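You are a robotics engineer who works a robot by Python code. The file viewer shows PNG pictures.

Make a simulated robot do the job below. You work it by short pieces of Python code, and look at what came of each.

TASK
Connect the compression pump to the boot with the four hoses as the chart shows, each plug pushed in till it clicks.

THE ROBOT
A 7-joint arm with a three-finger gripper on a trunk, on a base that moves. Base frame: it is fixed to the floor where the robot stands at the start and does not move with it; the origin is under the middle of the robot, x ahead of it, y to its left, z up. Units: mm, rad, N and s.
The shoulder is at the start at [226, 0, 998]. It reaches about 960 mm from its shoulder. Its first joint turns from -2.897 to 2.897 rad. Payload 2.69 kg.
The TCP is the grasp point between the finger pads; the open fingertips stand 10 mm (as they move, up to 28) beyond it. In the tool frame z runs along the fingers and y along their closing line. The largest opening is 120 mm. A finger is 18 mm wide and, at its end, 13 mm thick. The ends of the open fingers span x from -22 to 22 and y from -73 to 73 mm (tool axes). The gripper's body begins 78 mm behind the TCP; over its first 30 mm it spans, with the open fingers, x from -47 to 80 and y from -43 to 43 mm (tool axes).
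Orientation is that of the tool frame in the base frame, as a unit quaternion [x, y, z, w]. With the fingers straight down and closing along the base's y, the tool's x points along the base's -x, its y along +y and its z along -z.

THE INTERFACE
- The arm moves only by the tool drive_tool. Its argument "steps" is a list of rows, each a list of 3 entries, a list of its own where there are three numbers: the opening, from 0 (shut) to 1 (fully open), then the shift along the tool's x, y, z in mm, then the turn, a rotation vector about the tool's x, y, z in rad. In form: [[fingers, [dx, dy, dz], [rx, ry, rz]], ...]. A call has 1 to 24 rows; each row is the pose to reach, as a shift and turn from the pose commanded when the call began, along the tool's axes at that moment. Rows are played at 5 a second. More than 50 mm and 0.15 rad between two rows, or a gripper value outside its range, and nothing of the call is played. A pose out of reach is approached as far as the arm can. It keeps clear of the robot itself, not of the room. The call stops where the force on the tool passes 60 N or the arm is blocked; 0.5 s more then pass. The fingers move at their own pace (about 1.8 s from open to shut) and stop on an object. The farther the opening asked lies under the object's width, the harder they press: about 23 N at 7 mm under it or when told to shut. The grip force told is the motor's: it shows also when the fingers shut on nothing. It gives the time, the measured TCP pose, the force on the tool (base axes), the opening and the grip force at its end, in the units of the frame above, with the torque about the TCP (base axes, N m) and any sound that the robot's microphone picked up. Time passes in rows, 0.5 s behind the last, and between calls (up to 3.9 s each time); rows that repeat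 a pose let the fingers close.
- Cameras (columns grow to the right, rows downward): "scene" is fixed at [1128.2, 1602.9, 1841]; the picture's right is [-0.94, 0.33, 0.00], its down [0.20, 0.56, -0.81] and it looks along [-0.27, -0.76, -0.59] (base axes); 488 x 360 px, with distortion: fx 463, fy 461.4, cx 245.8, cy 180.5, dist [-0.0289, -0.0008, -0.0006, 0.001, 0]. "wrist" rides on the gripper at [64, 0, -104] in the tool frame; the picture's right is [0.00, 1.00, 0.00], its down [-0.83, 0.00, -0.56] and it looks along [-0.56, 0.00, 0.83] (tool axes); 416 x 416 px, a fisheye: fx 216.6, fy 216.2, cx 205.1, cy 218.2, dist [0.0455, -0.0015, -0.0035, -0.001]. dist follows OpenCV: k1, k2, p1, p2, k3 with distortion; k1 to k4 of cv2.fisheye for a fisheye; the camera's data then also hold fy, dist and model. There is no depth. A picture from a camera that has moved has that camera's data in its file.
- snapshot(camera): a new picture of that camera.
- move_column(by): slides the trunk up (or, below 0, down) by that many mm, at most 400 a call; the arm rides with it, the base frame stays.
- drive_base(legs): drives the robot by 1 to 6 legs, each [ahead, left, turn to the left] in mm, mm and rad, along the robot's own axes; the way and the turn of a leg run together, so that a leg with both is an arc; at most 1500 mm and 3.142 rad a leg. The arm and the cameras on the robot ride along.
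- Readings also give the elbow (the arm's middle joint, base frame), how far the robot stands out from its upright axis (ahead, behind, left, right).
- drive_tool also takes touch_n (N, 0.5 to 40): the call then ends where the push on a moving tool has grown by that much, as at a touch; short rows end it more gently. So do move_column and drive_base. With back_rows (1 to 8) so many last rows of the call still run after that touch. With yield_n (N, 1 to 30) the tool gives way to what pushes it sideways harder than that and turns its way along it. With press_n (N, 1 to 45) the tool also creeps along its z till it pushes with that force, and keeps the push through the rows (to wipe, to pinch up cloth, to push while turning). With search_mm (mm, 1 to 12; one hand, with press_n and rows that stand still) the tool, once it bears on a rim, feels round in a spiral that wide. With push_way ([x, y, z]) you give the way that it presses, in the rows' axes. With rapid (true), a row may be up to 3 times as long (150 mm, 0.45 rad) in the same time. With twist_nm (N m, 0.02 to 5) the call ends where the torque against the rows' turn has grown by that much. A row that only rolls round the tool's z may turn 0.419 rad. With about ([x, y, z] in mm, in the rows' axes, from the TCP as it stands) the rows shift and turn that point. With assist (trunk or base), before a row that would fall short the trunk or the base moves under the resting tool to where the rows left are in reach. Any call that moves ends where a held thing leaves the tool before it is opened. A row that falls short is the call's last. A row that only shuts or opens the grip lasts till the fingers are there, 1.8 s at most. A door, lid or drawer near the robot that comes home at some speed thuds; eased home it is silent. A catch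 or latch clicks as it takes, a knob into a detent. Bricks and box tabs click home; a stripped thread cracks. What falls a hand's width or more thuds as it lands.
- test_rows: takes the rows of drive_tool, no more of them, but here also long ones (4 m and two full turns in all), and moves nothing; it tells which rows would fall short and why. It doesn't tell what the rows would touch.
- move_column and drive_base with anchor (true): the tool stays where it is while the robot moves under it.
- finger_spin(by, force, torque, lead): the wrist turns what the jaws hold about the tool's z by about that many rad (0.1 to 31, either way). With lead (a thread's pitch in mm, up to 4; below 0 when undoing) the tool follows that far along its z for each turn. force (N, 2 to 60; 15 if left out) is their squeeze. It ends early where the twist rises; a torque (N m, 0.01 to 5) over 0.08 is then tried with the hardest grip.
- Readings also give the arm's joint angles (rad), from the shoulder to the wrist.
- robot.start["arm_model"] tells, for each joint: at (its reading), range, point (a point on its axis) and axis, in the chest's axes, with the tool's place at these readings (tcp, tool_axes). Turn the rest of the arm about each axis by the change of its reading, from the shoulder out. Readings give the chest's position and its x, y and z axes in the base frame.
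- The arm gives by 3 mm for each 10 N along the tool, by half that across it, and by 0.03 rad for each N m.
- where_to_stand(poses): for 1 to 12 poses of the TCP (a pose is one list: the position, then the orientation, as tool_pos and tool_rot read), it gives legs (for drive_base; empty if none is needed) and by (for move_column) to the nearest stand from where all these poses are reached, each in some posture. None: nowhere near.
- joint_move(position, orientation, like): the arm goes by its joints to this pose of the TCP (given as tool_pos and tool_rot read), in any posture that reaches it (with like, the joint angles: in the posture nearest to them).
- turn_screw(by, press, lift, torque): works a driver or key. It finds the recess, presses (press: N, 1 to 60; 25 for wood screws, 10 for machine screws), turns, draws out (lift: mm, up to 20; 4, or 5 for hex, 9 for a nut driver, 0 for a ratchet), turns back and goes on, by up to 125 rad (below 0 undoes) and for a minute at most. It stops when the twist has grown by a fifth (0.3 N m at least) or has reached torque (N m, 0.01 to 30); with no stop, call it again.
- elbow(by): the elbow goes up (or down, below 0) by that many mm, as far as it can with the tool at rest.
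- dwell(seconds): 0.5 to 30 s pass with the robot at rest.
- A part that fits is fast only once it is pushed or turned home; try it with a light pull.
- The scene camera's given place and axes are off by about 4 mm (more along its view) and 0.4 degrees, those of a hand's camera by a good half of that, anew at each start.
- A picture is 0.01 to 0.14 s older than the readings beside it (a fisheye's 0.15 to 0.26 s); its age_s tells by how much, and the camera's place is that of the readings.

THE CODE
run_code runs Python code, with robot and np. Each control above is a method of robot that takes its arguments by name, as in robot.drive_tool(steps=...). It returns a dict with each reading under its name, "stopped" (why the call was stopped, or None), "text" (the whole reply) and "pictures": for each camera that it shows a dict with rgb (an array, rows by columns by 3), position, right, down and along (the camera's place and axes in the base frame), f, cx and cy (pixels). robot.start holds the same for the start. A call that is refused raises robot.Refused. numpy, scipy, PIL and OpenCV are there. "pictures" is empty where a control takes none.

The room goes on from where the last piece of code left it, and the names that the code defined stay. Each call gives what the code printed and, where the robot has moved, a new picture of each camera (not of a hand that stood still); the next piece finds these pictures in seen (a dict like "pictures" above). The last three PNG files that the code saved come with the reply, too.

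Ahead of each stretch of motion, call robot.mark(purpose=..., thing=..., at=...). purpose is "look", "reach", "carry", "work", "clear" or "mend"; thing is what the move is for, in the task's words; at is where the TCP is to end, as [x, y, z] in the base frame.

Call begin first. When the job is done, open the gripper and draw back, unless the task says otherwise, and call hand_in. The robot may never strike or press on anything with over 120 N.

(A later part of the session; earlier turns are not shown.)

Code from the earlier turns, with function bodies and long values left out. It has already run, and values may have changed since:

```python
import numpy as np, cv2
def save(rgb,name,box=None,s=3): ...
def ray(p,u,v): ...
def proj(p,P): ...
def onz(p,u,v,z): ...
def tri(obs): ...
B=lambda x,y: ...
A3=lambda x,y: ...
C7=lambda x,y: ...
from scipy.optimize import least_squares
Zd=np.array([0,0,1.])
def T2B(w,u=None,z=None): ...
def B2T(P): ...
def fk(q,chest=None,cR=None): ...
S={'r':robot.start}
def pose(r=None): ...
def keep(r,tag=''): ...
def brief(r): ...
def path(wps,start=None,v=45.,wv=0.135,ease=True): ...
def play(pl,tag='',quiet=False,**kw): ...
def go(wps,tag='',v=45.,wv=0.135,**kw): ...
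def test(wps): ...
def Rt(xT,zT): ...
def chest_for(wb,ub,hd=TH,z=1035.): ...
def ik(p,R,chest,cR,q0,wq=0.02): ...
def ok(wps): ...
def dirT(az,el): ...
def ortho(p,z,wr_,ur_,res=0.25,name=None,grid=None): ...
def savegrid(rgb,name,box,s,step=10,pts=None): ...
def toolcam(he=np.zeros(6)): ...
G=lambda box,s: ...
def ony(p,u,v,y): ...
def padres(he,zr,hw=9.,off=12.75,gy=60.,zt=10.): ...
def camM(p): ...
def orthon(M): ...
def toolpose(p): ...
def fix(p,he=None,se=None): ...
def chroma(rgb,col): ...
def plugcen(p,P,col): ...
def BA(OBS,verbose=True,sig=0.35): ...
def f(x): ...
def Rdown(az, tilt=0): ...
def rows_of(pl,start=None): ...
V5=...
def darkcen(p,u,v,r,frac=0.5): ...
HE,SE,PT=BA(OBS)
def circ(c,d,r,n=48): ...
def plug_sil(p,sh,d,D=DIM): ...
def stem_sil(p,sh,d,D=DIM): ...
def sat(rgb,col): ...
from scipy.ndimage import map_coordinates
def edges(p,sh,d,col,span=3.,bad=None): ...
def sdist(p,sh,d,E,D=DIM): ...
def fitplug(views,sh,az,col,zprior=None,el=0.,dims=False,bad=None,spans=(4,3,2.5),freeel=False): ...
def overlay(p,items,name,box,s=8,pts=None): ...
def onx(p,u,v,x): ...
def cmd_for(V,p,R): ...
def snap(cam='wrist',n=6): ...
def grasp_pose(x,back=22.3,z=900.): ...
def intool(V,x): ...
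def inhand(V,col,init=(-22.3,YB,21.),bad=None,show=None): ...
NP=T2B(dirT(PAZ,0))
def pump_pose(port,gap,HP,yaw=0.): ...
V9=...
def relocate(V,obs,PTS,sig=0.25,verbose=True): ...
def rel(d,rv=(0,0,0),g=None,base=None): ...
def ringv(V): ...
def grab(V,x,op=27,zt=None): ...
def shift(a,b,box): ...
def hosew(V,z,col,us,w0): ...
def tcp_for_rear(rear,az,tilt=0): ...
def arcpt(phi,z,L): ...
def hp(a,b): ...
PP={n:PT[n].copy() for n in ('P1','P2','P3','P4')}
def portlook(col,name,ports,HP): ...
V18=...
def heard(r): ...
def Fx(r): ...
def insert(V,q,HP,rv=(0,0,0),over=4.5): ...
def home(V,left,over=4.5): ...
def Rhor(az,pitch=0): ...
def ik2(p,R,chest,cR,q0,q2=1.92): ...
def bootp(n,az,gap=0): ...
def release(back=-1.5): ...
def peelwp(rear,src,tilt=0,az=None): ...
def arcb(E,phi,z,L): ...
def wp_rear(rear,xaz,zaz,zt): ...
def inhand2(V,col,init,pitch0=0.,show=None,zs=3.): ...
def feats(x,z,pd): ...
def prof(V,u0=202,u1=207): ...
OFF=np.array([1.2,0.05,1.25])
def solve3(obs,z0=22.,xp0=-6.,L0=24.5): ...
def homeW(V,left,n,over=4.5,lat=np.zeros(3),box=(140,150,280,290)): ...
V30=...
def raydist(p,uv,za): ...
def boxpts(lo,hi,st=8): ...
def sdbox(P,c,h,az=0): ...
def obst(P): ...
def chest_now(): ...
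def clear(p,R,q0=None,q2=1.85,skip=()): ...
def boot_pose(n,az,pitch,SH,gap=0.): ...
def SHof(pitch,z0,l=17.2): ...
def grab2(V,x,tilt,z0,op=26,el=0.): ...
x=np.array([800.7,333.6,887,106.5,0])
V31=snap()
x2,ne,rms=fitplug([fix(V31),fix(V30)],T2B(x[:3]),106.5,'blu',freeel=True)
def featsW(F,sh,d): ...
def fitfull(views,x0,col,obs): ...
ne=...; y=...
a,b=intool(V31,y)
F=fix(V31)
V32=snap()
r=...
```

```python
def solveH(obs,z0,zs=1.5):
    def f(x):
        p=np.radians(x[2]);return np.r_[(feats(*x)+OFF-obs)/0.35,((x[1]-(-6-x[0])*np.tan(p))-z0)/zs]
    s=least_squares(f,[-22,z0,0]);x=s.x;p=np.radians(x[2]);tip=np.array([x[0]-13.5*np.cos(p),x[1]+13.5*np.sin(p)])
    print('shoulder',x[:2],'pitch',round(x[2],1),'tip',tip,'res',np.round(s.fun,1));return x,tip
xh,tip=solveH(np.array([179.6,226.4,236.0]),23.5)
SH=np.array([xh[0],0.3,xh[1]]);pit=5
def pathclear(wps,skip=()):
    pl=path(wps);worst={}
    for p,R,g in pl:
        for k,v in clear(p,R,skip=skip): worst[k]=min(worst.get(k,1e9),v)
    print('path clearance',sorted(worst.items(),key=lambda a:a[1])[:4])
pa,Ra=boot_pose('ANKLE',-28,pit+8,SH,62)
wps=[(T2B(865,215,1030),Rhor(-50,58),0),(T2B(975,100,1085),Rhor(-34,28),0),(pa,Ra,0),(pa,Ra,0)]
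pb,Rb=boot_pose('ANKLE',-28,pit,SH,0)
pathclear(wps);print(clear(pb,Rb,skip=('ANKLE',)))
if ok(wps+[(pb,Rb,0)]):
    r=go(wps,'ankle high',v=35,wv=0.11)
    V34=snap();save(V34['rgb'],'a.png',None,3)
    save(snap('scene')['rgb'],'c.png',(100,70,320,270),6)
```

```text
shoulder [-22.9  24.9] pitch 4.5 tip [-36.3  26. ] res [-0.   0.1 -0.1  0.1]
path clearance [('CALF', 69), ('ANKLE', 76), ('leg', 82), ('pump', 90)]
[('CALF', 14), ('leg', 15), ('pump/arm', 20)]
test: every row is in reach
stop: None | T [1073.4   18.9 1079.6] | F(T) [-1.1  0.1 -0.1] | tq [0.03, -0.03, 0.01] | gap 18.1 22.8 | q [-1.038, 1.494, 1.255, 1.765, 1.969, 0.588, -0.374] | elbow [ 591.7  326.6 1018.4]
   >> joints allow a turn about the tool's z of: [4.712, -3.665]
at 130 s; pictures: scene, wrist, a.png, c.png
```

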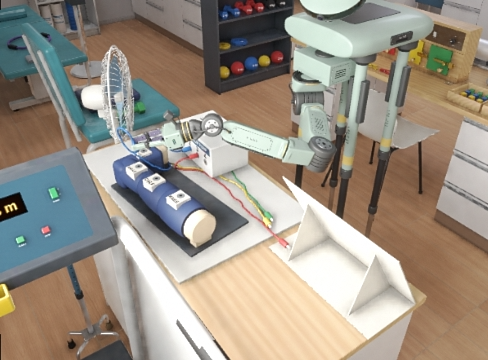

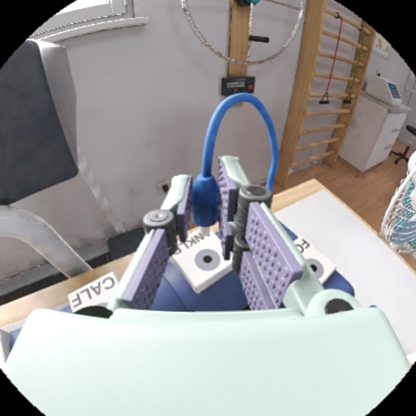

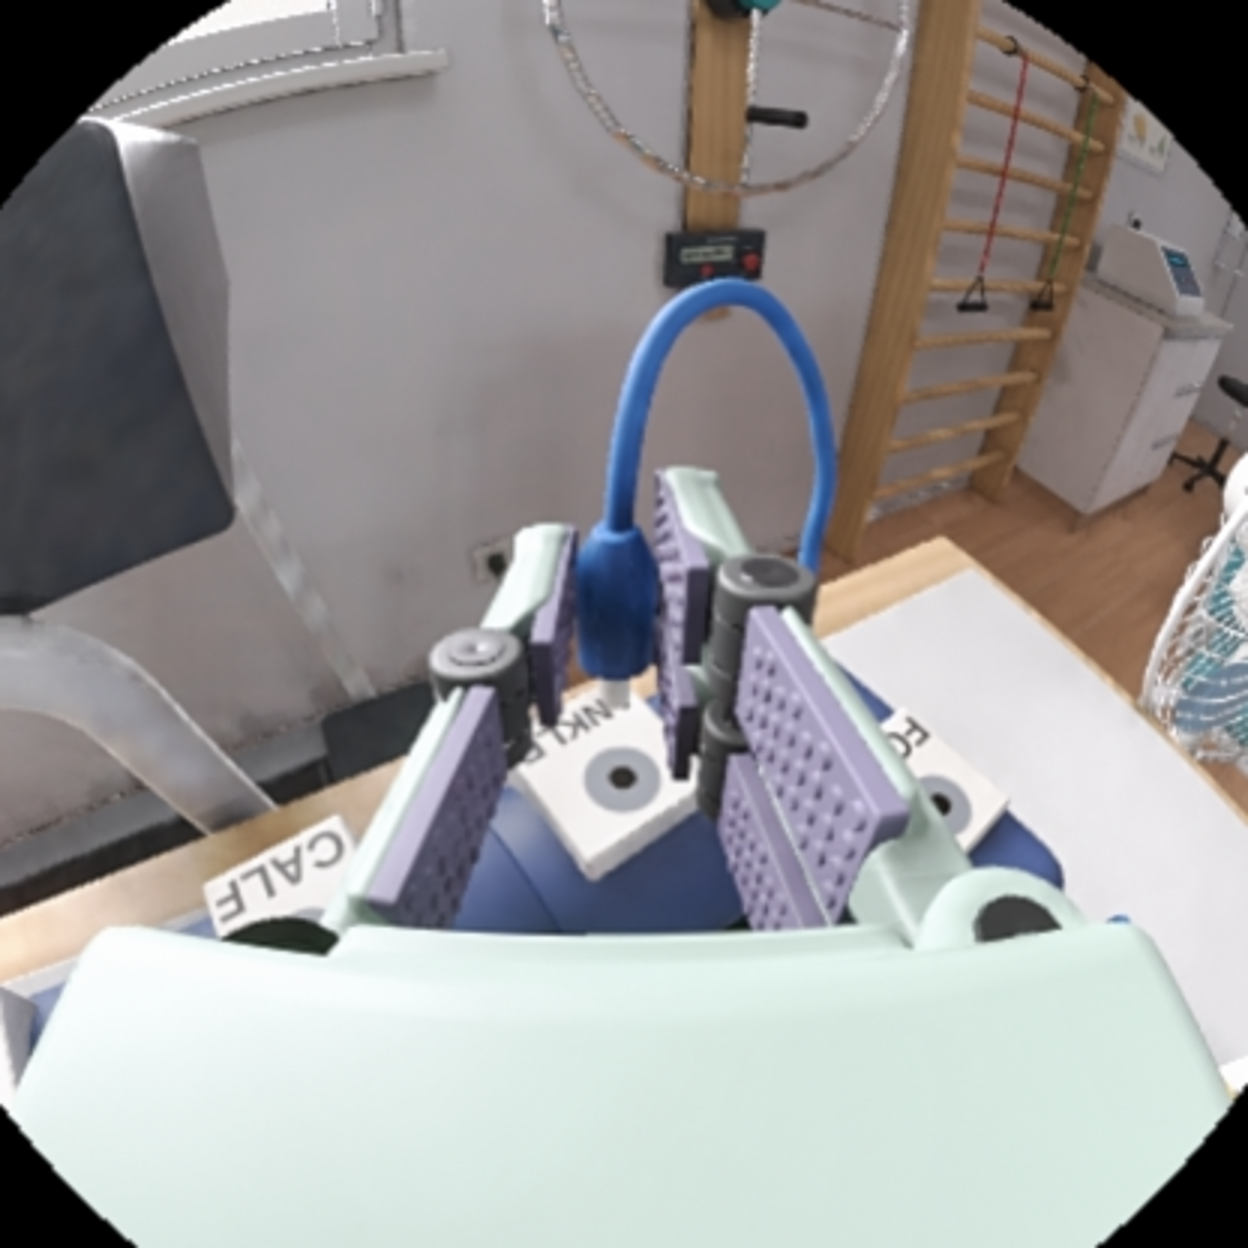

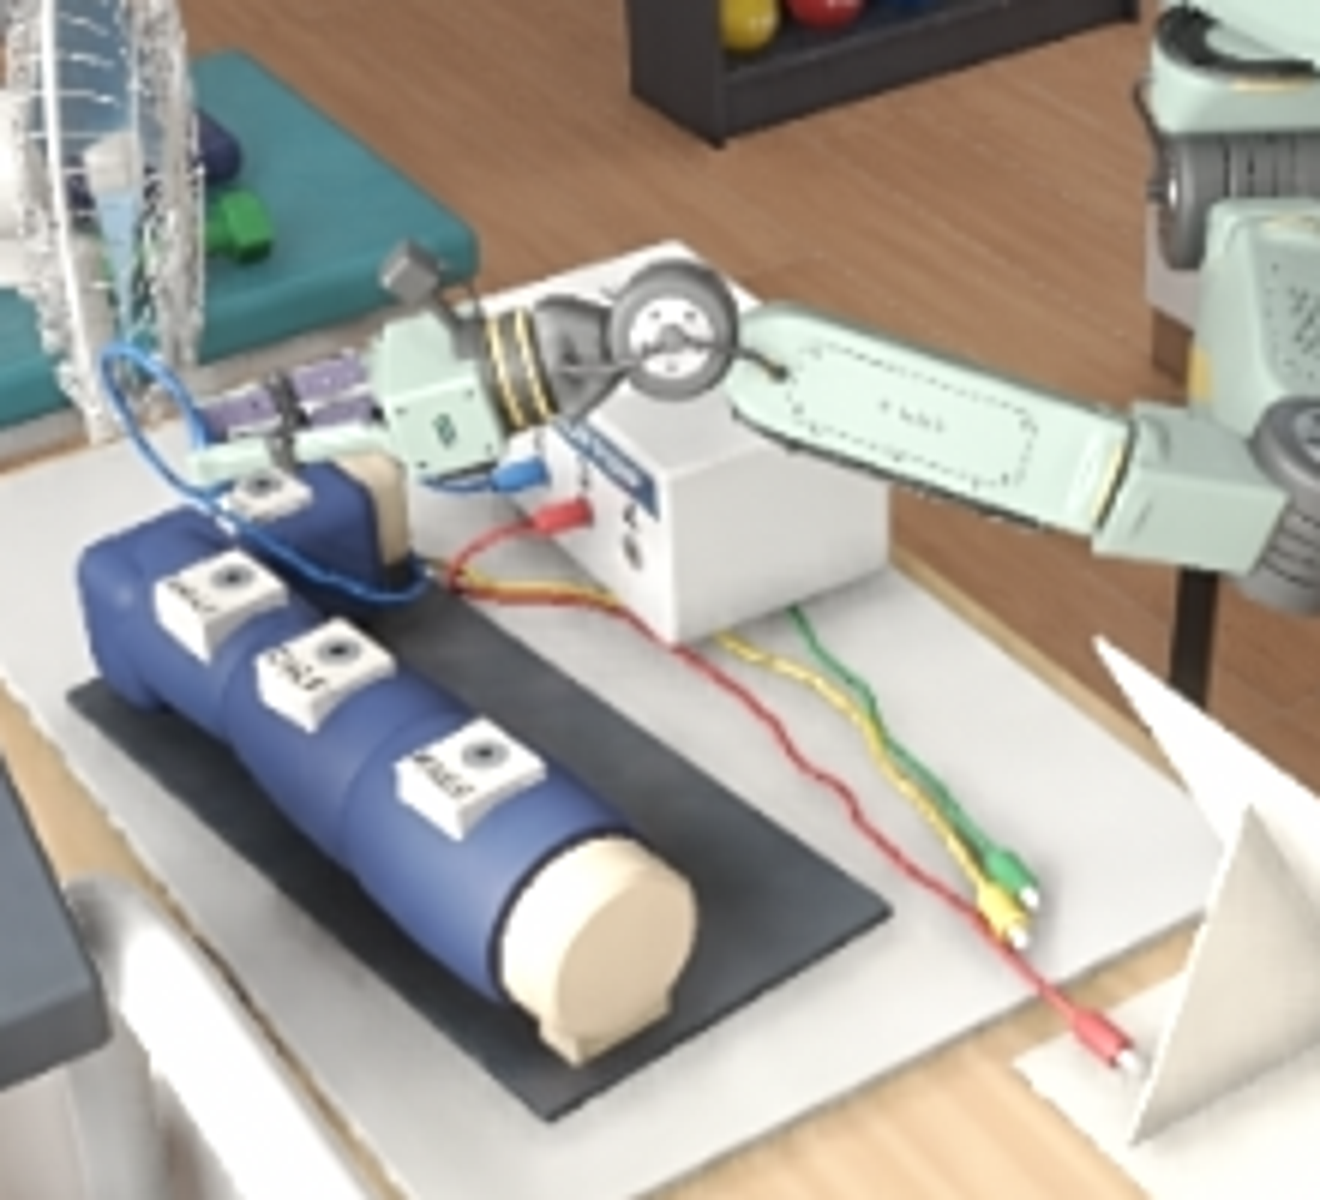

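```python
RR=12.
def ringfit(V,P0,n,fitR=False,show=None,Pprior=None,box=None):
    F=fix(V);g=V['rgb'].mean(2);x=np.r_[P0,RR]
    uv=darkcen(V,*darkcen(V,*proj(F,P0)[0],7),5)
    o,d=ray(F,*uv);x[:3]=o+d*((P0-o)@n)/(d@n)
    for it in range(3):
        C=circ(x[:3],n,x[3],90);E=[]
        for c in C:
            ts=np.arange(-3,3.01,.1);Pp=c+(c-x[:3])/x[3]*ts[:,None];w=proj(F,Pp);v=map_coordinates(g,[w[:,1],w[:,0]],order=3)
            col=np.stack([map_coordinates(V['rgb'][...,k],[w[:,1],w[:,0]],order=1) for k in range(3)],1)
            lo,hi=v[:10].mean(),v[-10:].mean()
            if hi-lo<25 or np.ptp(col[-10:].mean(0))>22 or np.ptp(col[:10].mean(0))>28 or v[:10].std()>8 or v[-10:].std()>10: continue
            i=np.nonzero(v<(lo+hi)/2)[0].max()
            if i>=len(v)-1: continue
            f_=((lo+hi)/2-v[i])/(v[i+1]-v[i]);E.append(w[i]+f_*(w[i+1]-w[i]))
        E=np.array(E);rays=np.array([ray(F,*e)[1] for e in E])
        def f(x):
            X=o+rays*(((x[:3]-o)@n)/(rays@n))[:,None]
            return np.r_[(np.linalg.norm(X-x[:3],axis=1)-x[3])/0.25,(x[3]-RR)*(0.01 if fitR else 100),((x[:3]-P0)@n)*(100 if fitR else 0.02)]
        s=least_squares(f,x,loss='soft_l1');x=s.x
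    t,R=toolpose(V)
    print('ring',B2T(x[:3]),'R',round(x[3],2),len(E),'rms',round(float(np.sqrt(np.mean(s.fun[:-2]**2))*.25),2),'in tool',R.T@(x[:3]-t))
    if show:
        c=proj(F,x[:3])[0];overlay(V,[proj(F,circ(x[:3],n,x[3]))],show,box or (int(c[0])-40,int(c[1])-75,int(c[0])+40,int(c[1])+25),10,pts=[c])
    return x[:3],R.T@(x[:3]-t)
ringfit(V5,PT['FOOT'],Zd,True);ringfit(V9,PP['P3'],NP,True);ringfit(V9,PP['P1'],NP,True);ringfit(V18,PP['P1'],NP,True)
ringfit(V34,PT['ANKLE'],Zd,True);ringfit(V34,PT['ANKLE'],Zd,show='a.png')
savegrid(V34['rgb'],'b.png',(180,165,230,250),11)
```

```text
ring [1028.5  -82.7  983.9] R 12.18 90 rms 0.04 in tool [77.9 38.  51.7]
ring [849.4 -27.2 925.1] R 12.04 73 rms 0.26 in tool [-45.3  -0.7  22.8]
ring [ 851.1 -140.5  924.8] R 11.93 90 rms 0.11 in tool [-45.5 112.7  23. ]
ring [ 851. -138.  926.] R 12.02 69 rms 0.15 in tool [-45.7  -1.7  24.4]
ring [1093.1    5.6  991.2] R 12.26 84 rms 0.11 in tool [-81.6   2.3  43. ]
ring [1090.9    6.8  995. ] R 12.0 83 rms 0.1 in tool [-78.4   2.3  39.8]
at 130 s; pictures: a.png, b.png
```

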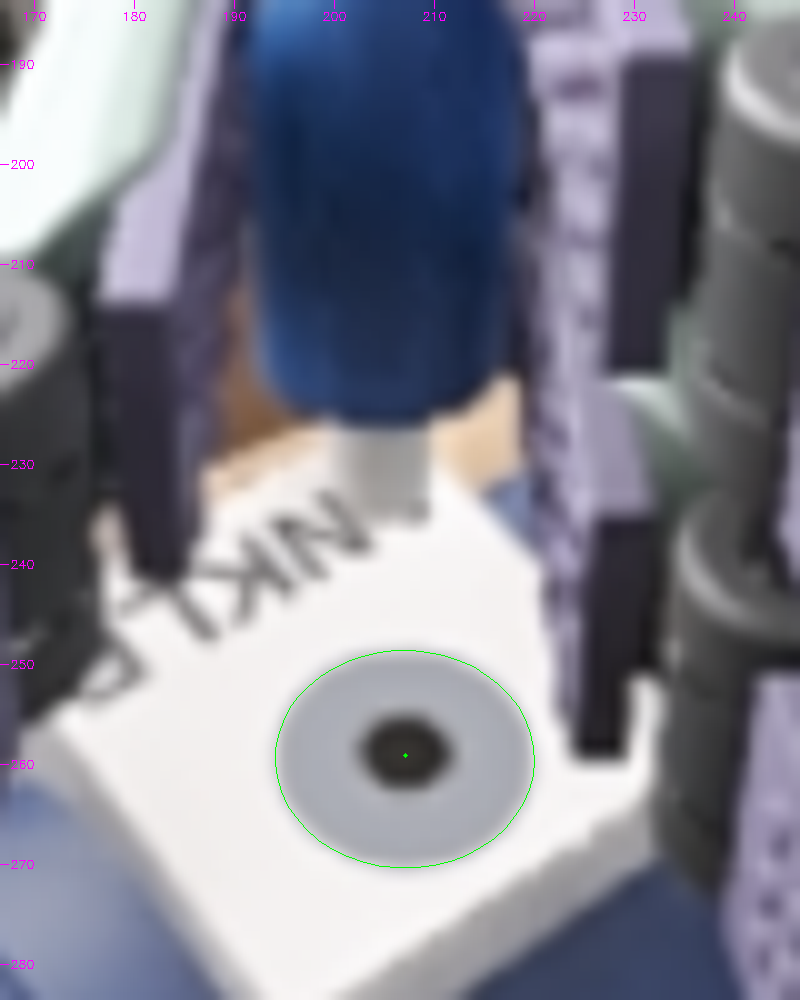

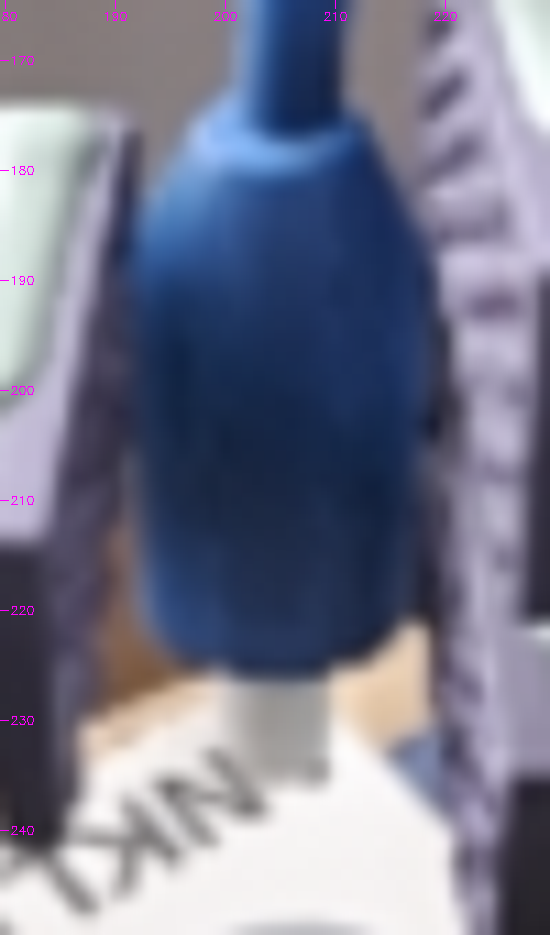

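```python
import inspect
SCa=snap('scene',4);save(SCa['rgb'],'a.png',None,3)
Va=snap('wrist',4);save(Va['rgb'],'b.png',None,2.5)
```

```text
at 130 s; pictures: a.png, b.png
```

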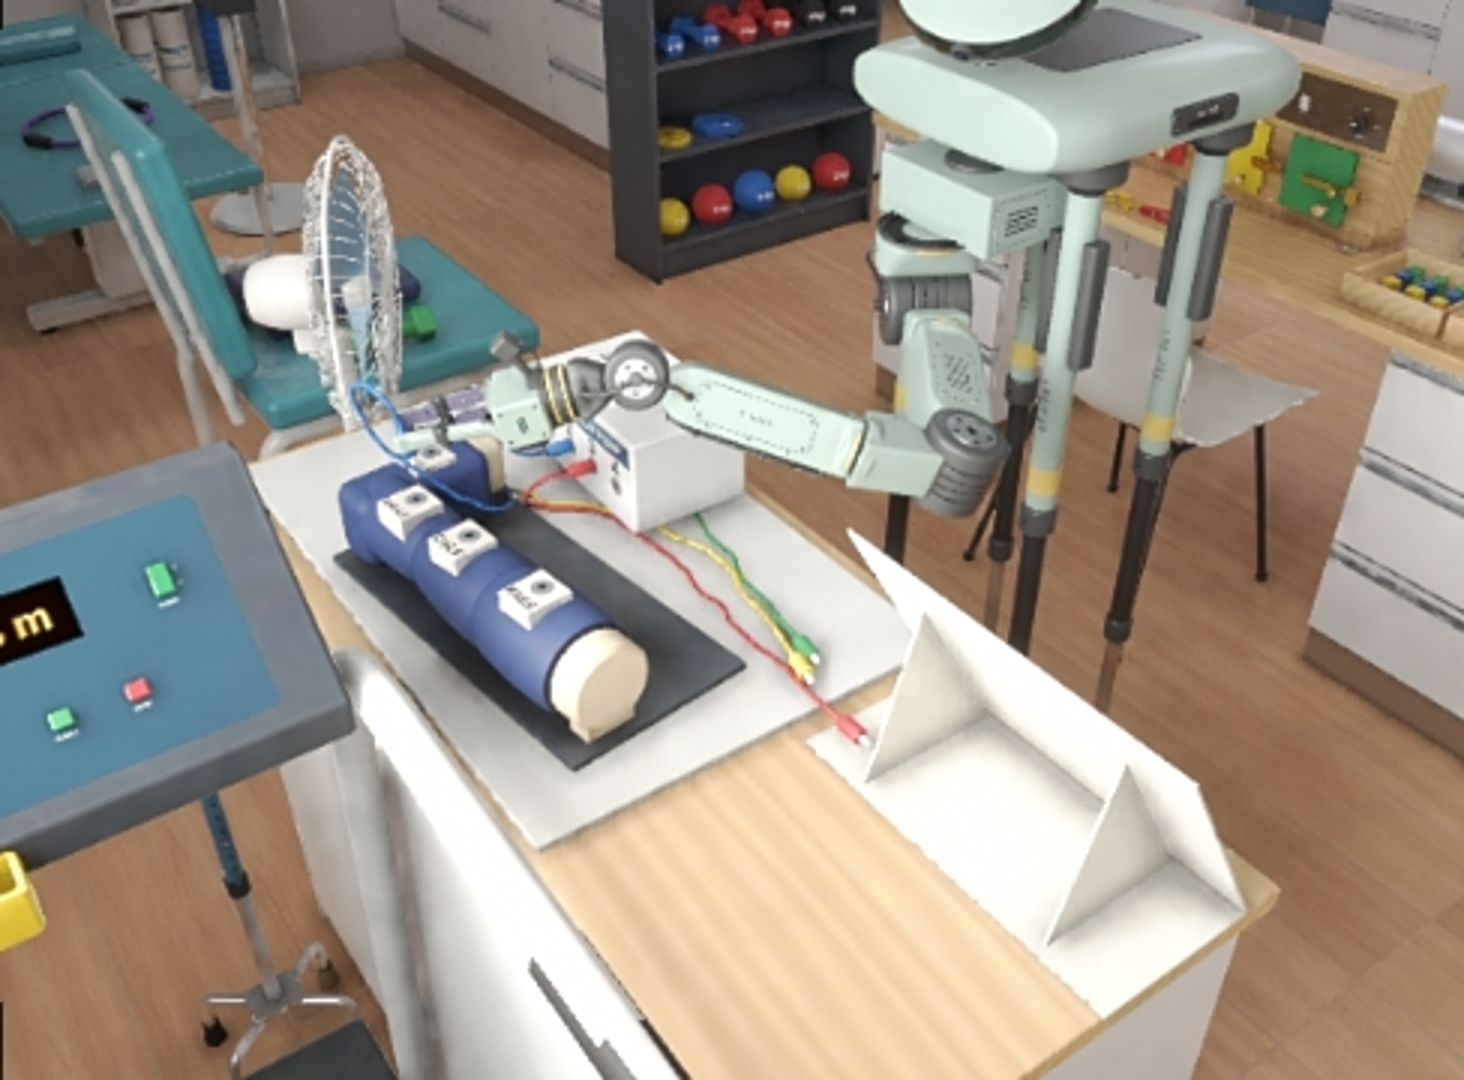

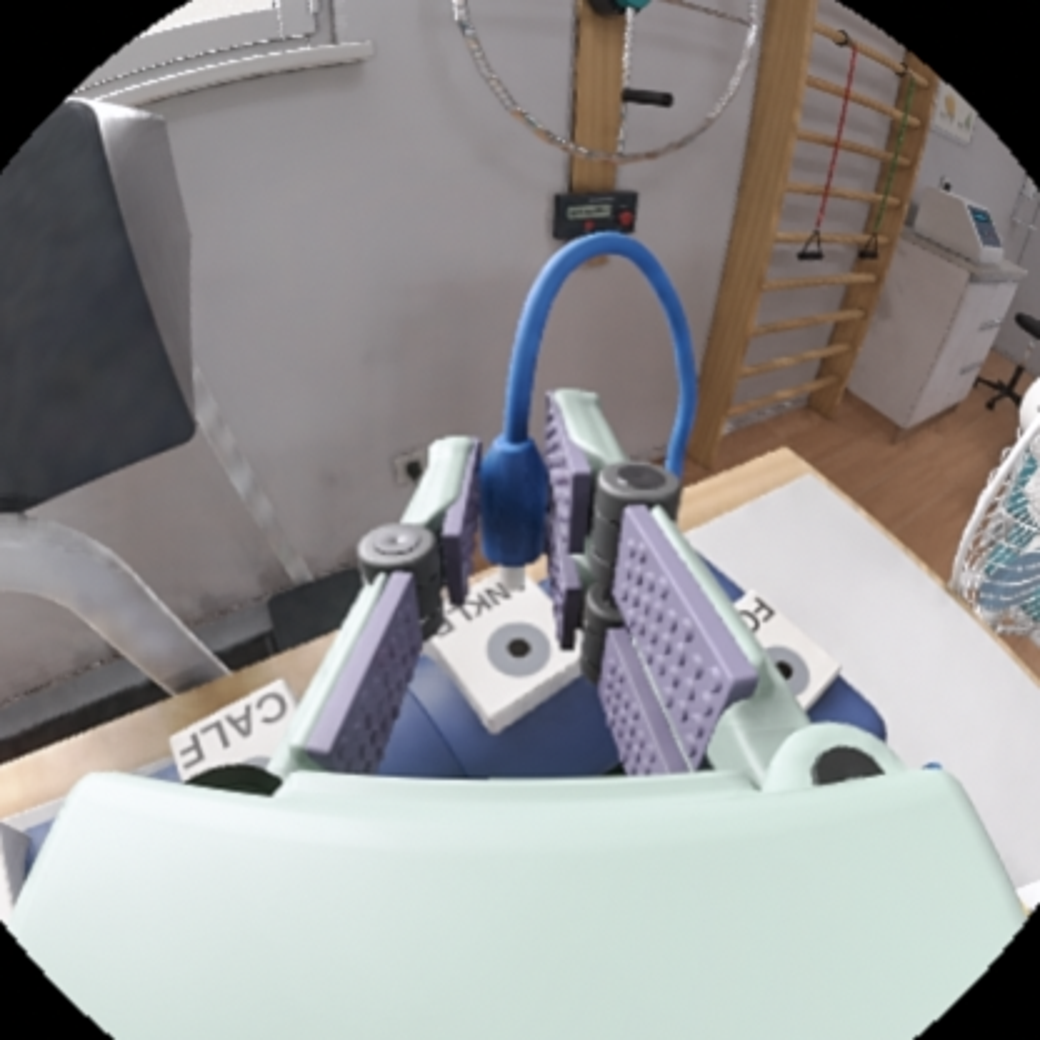

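```python
print(B2T(PT['ANKLE']),SH)
Pk=T2B(1091.5,6.4,993.5)
R=Rhor(-28,5);p=Pk+Zd*24-R@SH
pc,Rc=cmd_for(Va,p,R)
wps=[(pc,Rc,0)]
pathclear(wps)
if ok(wps):
    robot.mark(purpose='carry',thing='blue hose plug to ANKLE port',at=[float(v) for v in pc])
    r=go(wps,'pre ankle',v=12,wv=0.05,touch_n=6)
    V35=snap(n=5)
    print('elbow',B2T(r['elbow']) if 'elbow' in r else r.keys())
    a=ringfit(V35,Pk,Zd,show='a.png');b=ringfit(V35,Pk,Zd,fitR=True)
    save(V35['rgb'],'b.png',(140,150,280,290),8)
```

```text
[1088.4    8.2  991.2] [-22.9   0.3  24.9]
path clearance [('CALF', 31), ('pump', 34), ('pump/arm', 34), ('ANKLE', 45)]
test: every row is in reach
stop: None | T [1070.    16.  1042.2] | F(T) [ 0.8  0.9 -0.3] | tq [0.0, 0.0, 0.03] | gap 18.1 22.9 | q [-1.054, 1.304, 1.278, 1.826, 2.224, 0.485, -0.426] | elbow [577.  316.6 949.4]
   >> joints allow a turn about the tool's z of: [4.363, -3.316]
elbow [577.  316.6 949.4]
ring [1088.3    5.9  992.3] R 12.0 66 rms 0.11 in tool [-47.4  -1.   24.3]
ring [1087.3    6.5  993.5] R 11.88 66 rms 0.11 in tool [-46.3  -0.9  23.1]
at 132 s; pictures: scene, wrist, a.png, b.png
```

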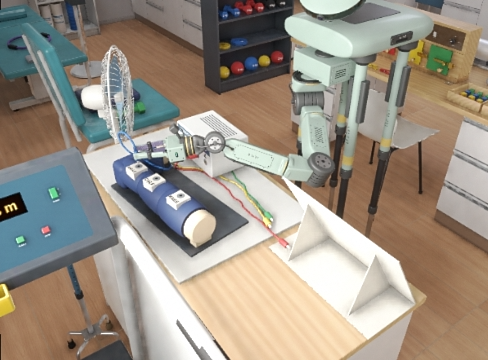

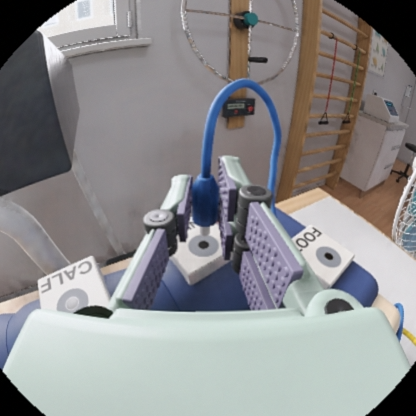

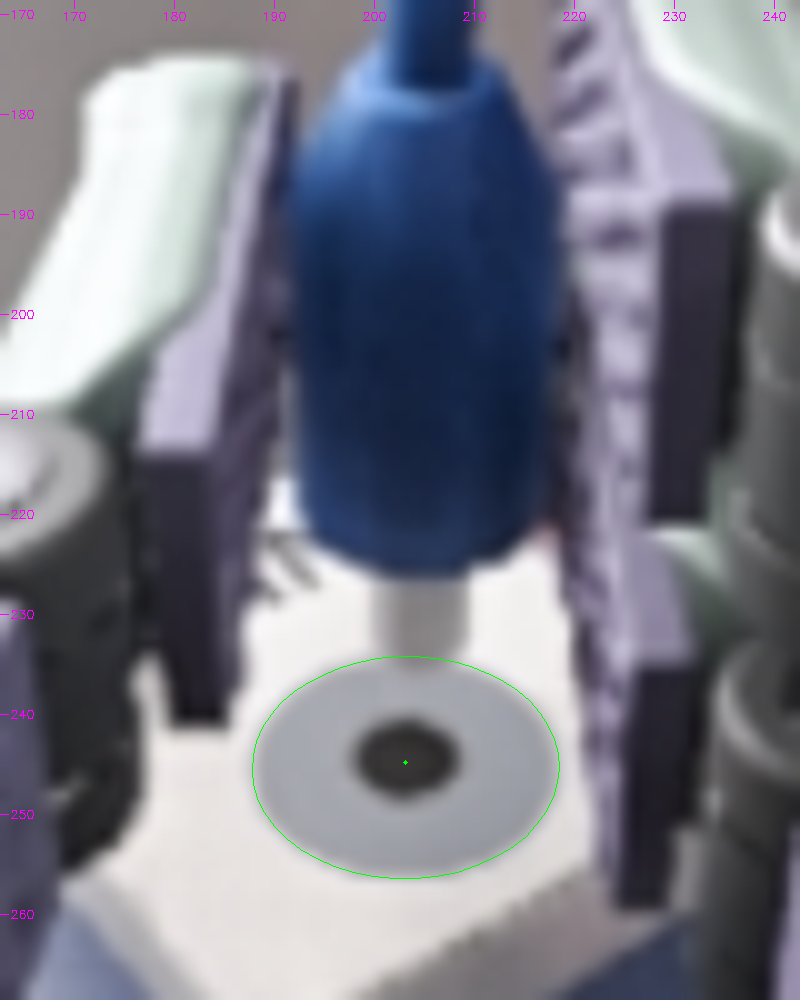

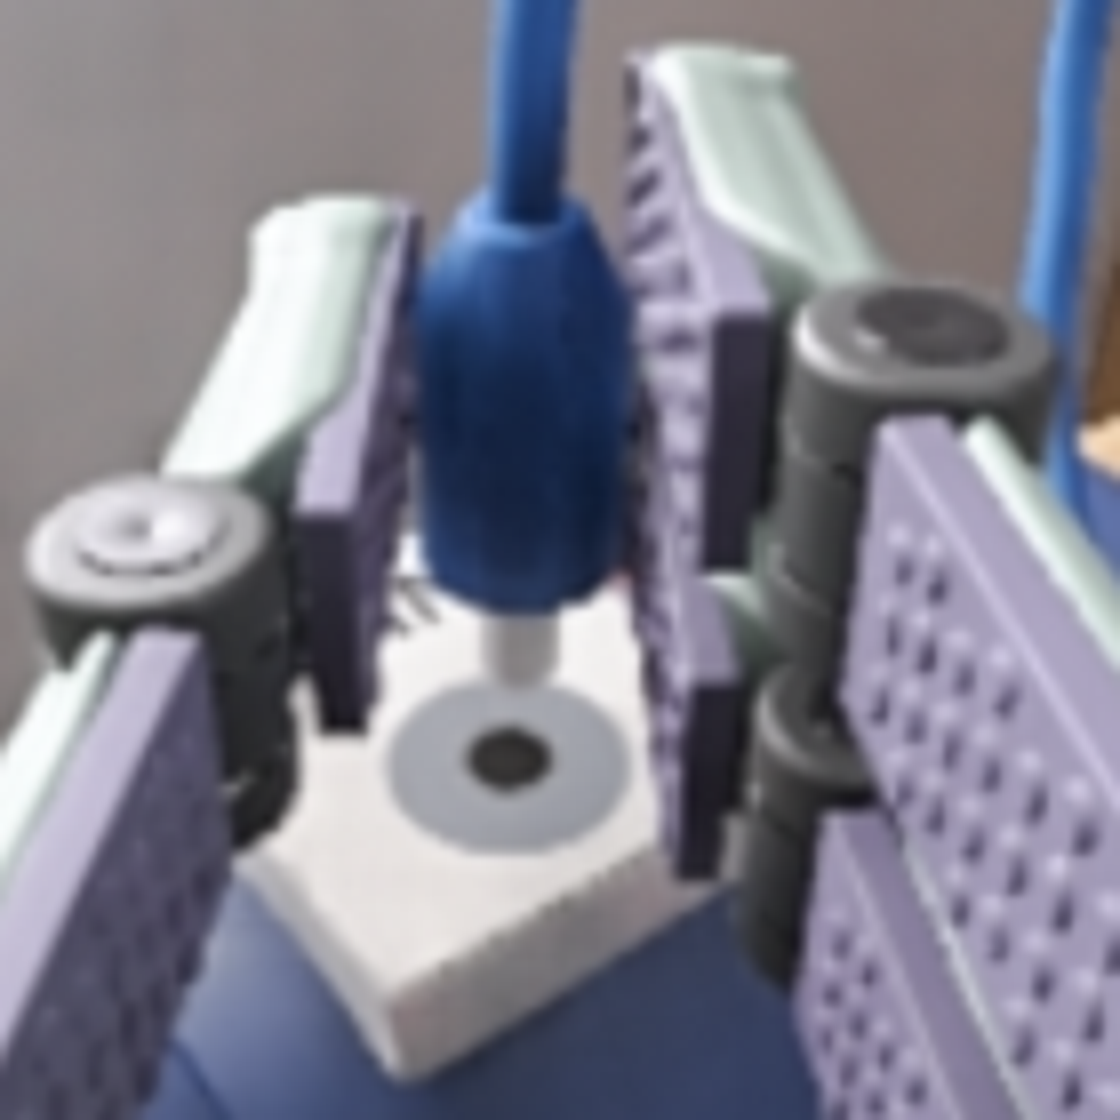

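```python
def feedW(V,q,tip,n=None,depth=7.,touch=6.5,box=(140,150,280,290)):
    """q: port in tool coords; tip: stem tip in tool coords; push along -n"""
    n=Zd if n is None else n
    t,R=toolpose(V);d=R@(np.array(q)-np.array(tip));gap=-d@n;lat=d+n*gap
    print('gap',round(gap,1),'lat(T)',B2T(lat))
    p,Rc=S['cmd']
    xs=np.r_[np.linspace(0,gap-1,4)[1:],np.arange(gap+1,gap+depth+.1,2)]
    fr=np.minimum(1,np.arange(1,len(xs)+1)/2)
    r=play([(p-n*x+lat*f,Rc,0) for x,f in zip(xs,fr)],'feed',touch_n=touch)
    Vb=snap(n=4);dd=toolpose(Vb)[0]-t
    print('moved',B2T(dd),'depth',round(-dd@n-gap,1),'Fn',round(float(np.array(r['contact_force'])@n),1))
    save(Vb['rgb'],'b.png',box,8)
    return r,Vb,-dd@n-gap
robot.mark(purpose='work',thing='push blue plug into ANKLE port',at=[float(v) for v in S['cmd'][0]-Zd*25])
r,V36,dep=feedW(V35,(-48.3,-1.0,25.3),(-36.3,0.2,26.0))
```

```text
gap 11.9 lat(T) [-1.1  1.9  0. ]
stop: stopped in row 7: the force on the tool changed by as much as was asked; the commanded pose now lies on the row's line, as far along as the tool got | T [1069.7   17.9 1030.8] | F(T) [ 1.  -0.4  1.4] | tq [-0.01, -0.01, -0.01] | gap 18.1 22.4 | q [-1.065, 1.274, 1.292, 1.833, 2.248, 0.466, -0.415] | elbow [574.  315.8 939.6]
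   >> joints allow a turn about the tool's z of: [4.363, -3.316]
   >> stopped in row 7: the force on the tool changed by as much as was asked; the commanded pose now lies on the row's line, as far along as the tool got
moved [ -0.2   3.1 -10.9] depth -0.9 Fn 1.4
at 134 s; pictures: scene, wrist, b.png
```

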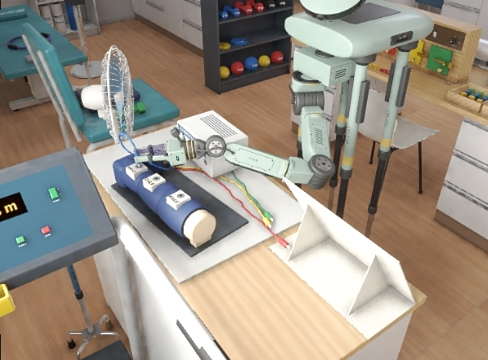

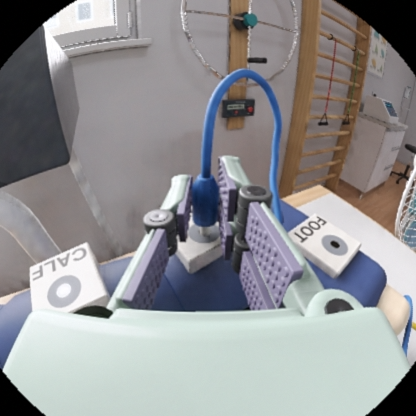

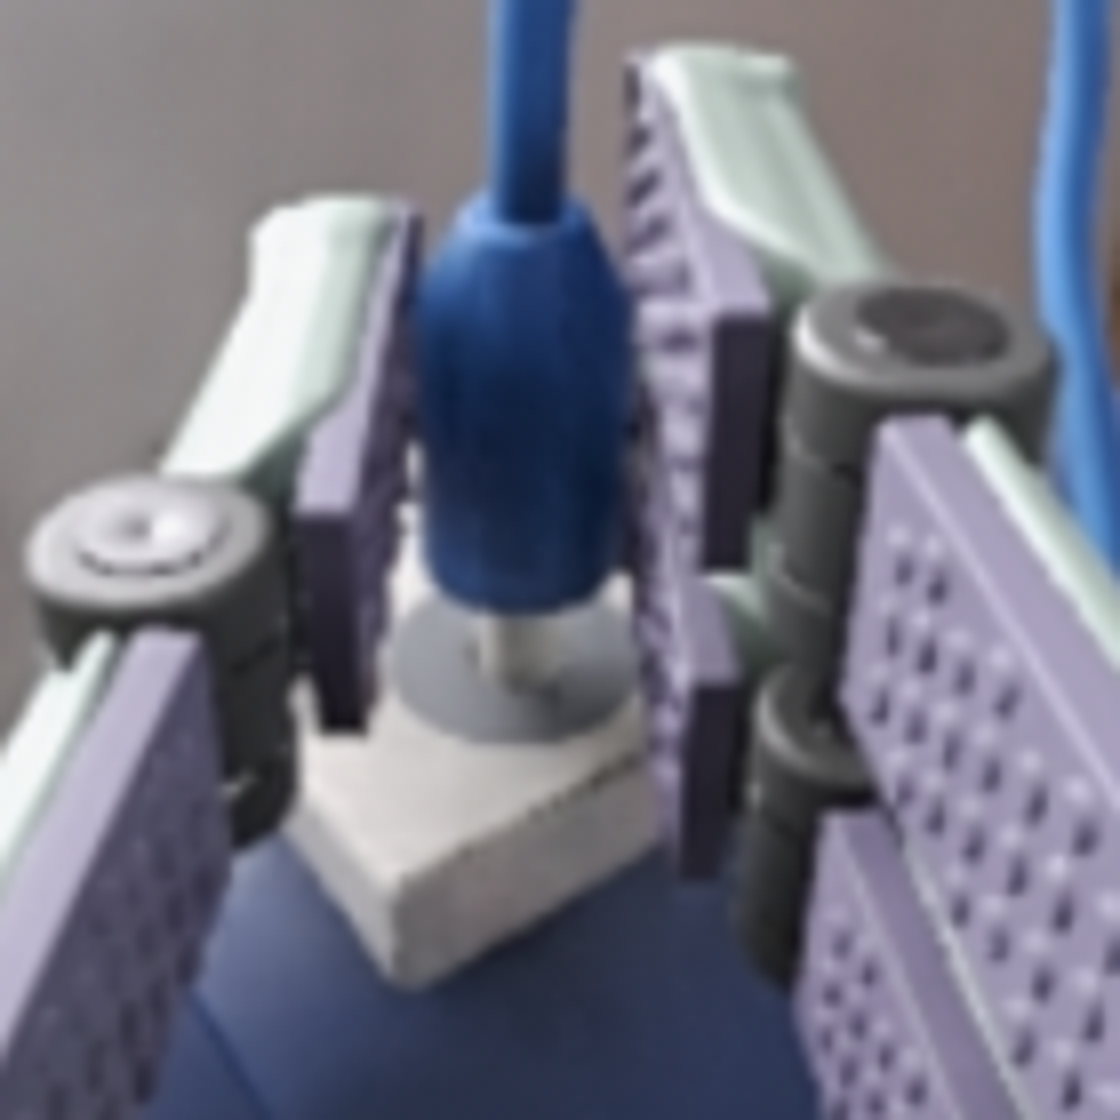

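```python
def ringfit2(V,P0,n,fitR=False,show=None,R0=12.1,minc=18,box=None):
    """ring fit that starts from P0 (hole may be hidden)"""
    F=fix(V);g=V['rgb'].mean(2);x=np.r_[P0,R0];o=F['position']
    for it in range(4):
        C=circ(x[:3],n,x[3],90);E=[]
        for c in C:
            ts=np.arange(-3,3.01,.1);Pp=c+(c-x[:3])/x[3]*ts[:,None];w=proj(F,Pp);v=map_coordinates(g,[w[:,1],w[:,0]],order=3)
            col=np.stack([map_coordinates(V['rgb'][...,k],[w[:,1],w[:,0]],order=1) for k in range(3)],1)
            lo,hi=v[:10].mean(),v[-10:].mean()
            if hi-lo<minc or np.ptp(col[-10:].mean(0))>24 or np.ptp(col[:10].mean(0))>28 or v[:10].std()>8 or v[-10:].std()>10: continue
            i=np.nonzero(v<(lo+hi)/2)[0].max()
            if i>=len(v)-1: continue
            f_=((lo+hi)/2-v[i])/(v[i+1]-v[i]);E.append(w[i]+f_*(w[i+1]-w[i]))
        E=np.array(E);rays=np.array([ray(F,*e)[1] for e in E])
        def f(x):
            X=o+rays*(((x[:3]-o)@n)/(rays@n))[:,None]
            return np.r_[(np.linalg.norm(X-x[:3],axis=1)-x[3])/0.25,(x[3]-R0)*(0.01 if fitR else 100),((x[:3]-P0)@n)*(100 if fitR else 0.02)]
        s=least_squares(f,x,loss='soft_l1');x=s.x
    t,R=toolpose(V)
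    print('ring',B2T(x[:3]),'R',round(x[3],2),len(E),'rms',round(float(np.sqrt(np.mean(s.fun[:-2]**2))*.25),2),'in tool',R.T@(x[:3]-t),'px',proj(F,x[:3])[0])
    if show:
        c=proj(F,x[:3])[0];overlay(V,[proj(F,circ(x[:3],n,x[3])),proj(F,circ(x[:3],n,4.1))],show,box or (int(c[0])-25,int(c[1])-25,int(c[0])+25,int(c[1])+20),20,pts=[c])
    return x[:3],R.T@(x[:3]-t)
V36=snap(n=8)
ringfit2(V36,T2B(1089,5.6,992.3),Zd,show='a.png');ringfit2(V36,T2B(1089,5.6,992.3),Zd,fitR=True)
save(V36['rgb'],'b.png',(180,208,230,253),20);save(V35['rgb'],'c.png',(180,208,230,253),20)
```

```text
ring [1079.3   12.6 1006.1] R 12.1 26 rms 0.24 in tool [-23.8   0.1  12.2] px [204.2 230. ]
ring [1091.9    6.   992.3] R 12.73 33 rms 0.44 in tool [-36.4   0.1  27.6] px [204.3 231. ]
at 134 s; pictures: a.png, b.png, c.png
```

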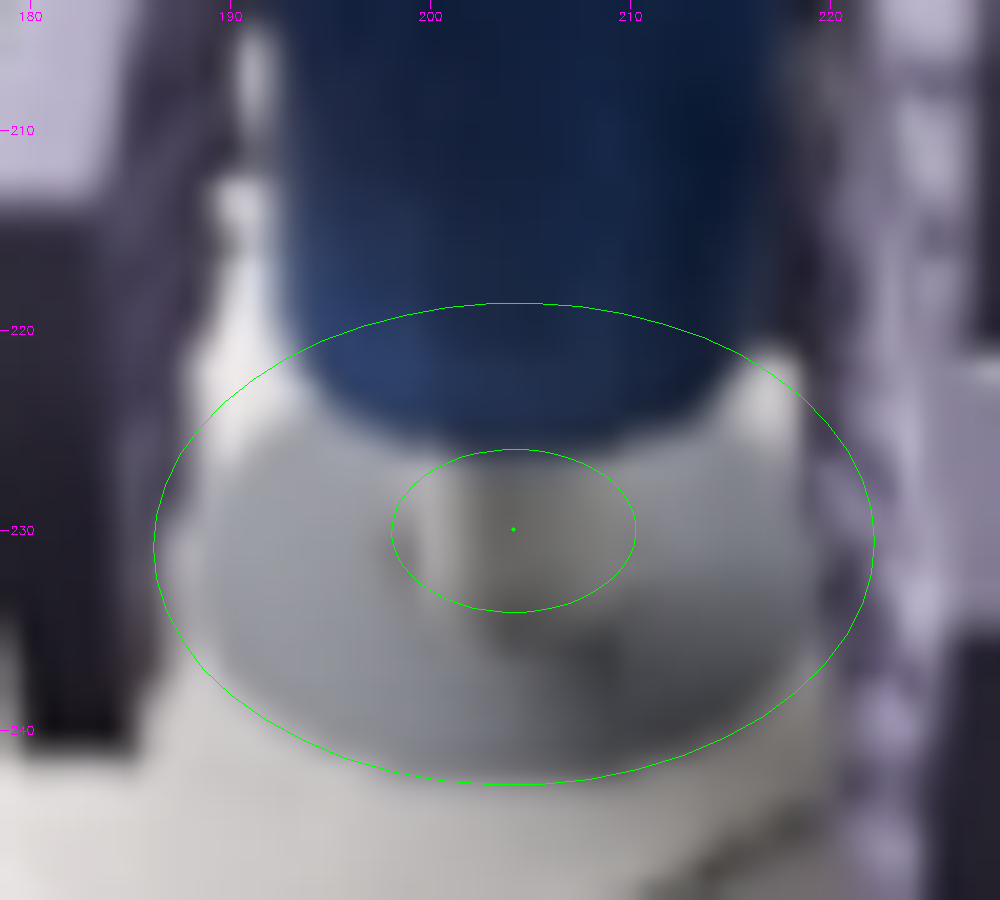

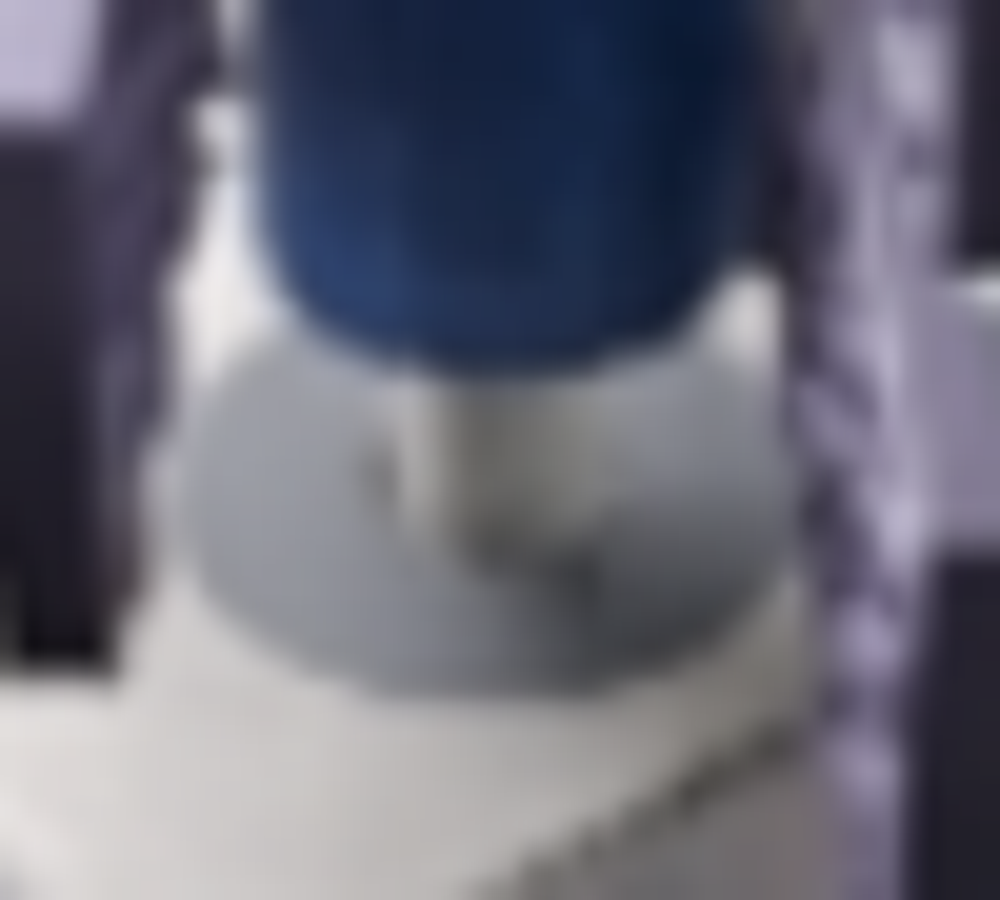

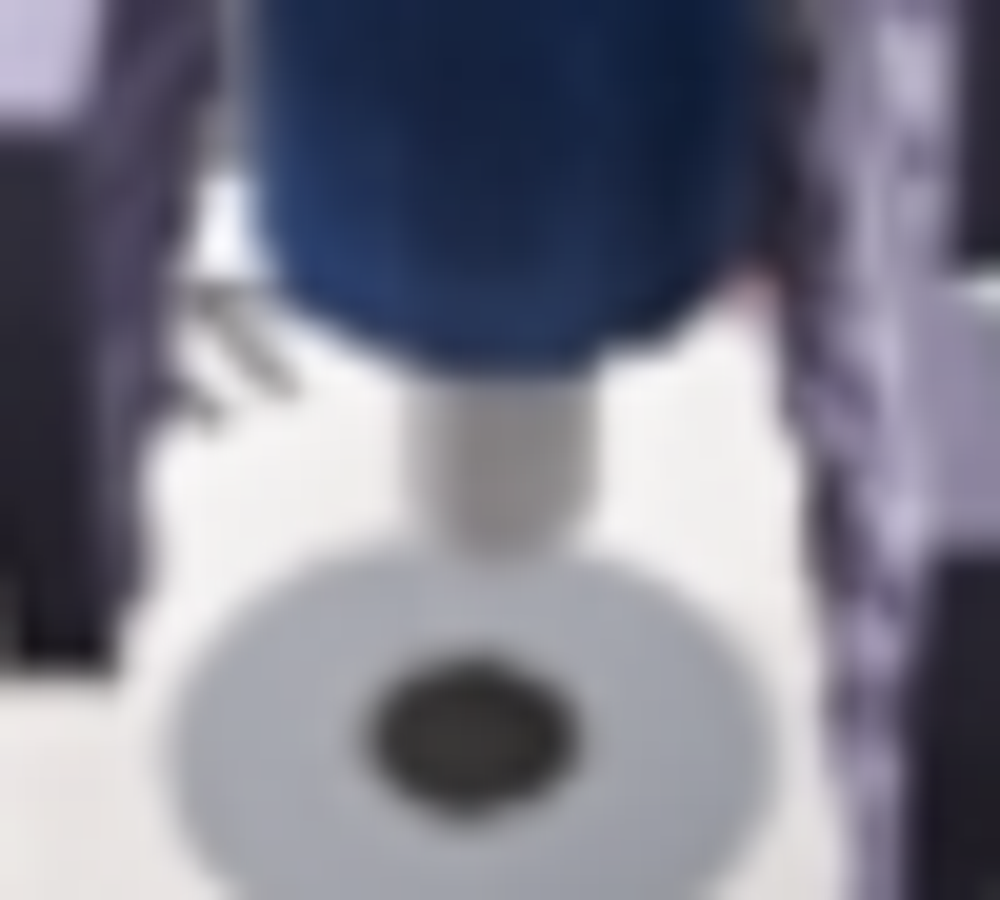

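```python
p,Rc=S['cmd'];t=toolpose(V36)[0]
lat=Rc@np.array([0,-0.1,0.6]);lat[2]=0
r=play([(p+lat+Zd*0.3,Rc,0)]+[(p+lat-Zd*x,Rc,0) for x in (1.5,3,4.5,6,7.5,9)],'feed',touch_n=11)
V37=snap(n=5);print('moved',B2T(toolpose(V37)[0]-t))
save(V37['rgb'],'b.png',(140,150,280,290),8)
```

```text
stop: None | T [1070.5   17.2 1025.7] | F(T) [-0.1 -1.3  5.3] | tq [-0.11, -0.13, -0.03] | gap 18.1 23.3 | q [-1.059, 1.253, 1.292, 1.833, 2.272, 0.471, -0.419] | elbow [574.7 313.6 932.6]
   >> joints allow a turn about the tool's z of: [4.363, -3.316]
moved [-0.9 -1.4 -5.5]
at 136 s; pictures: scene, wrist, b.png
```

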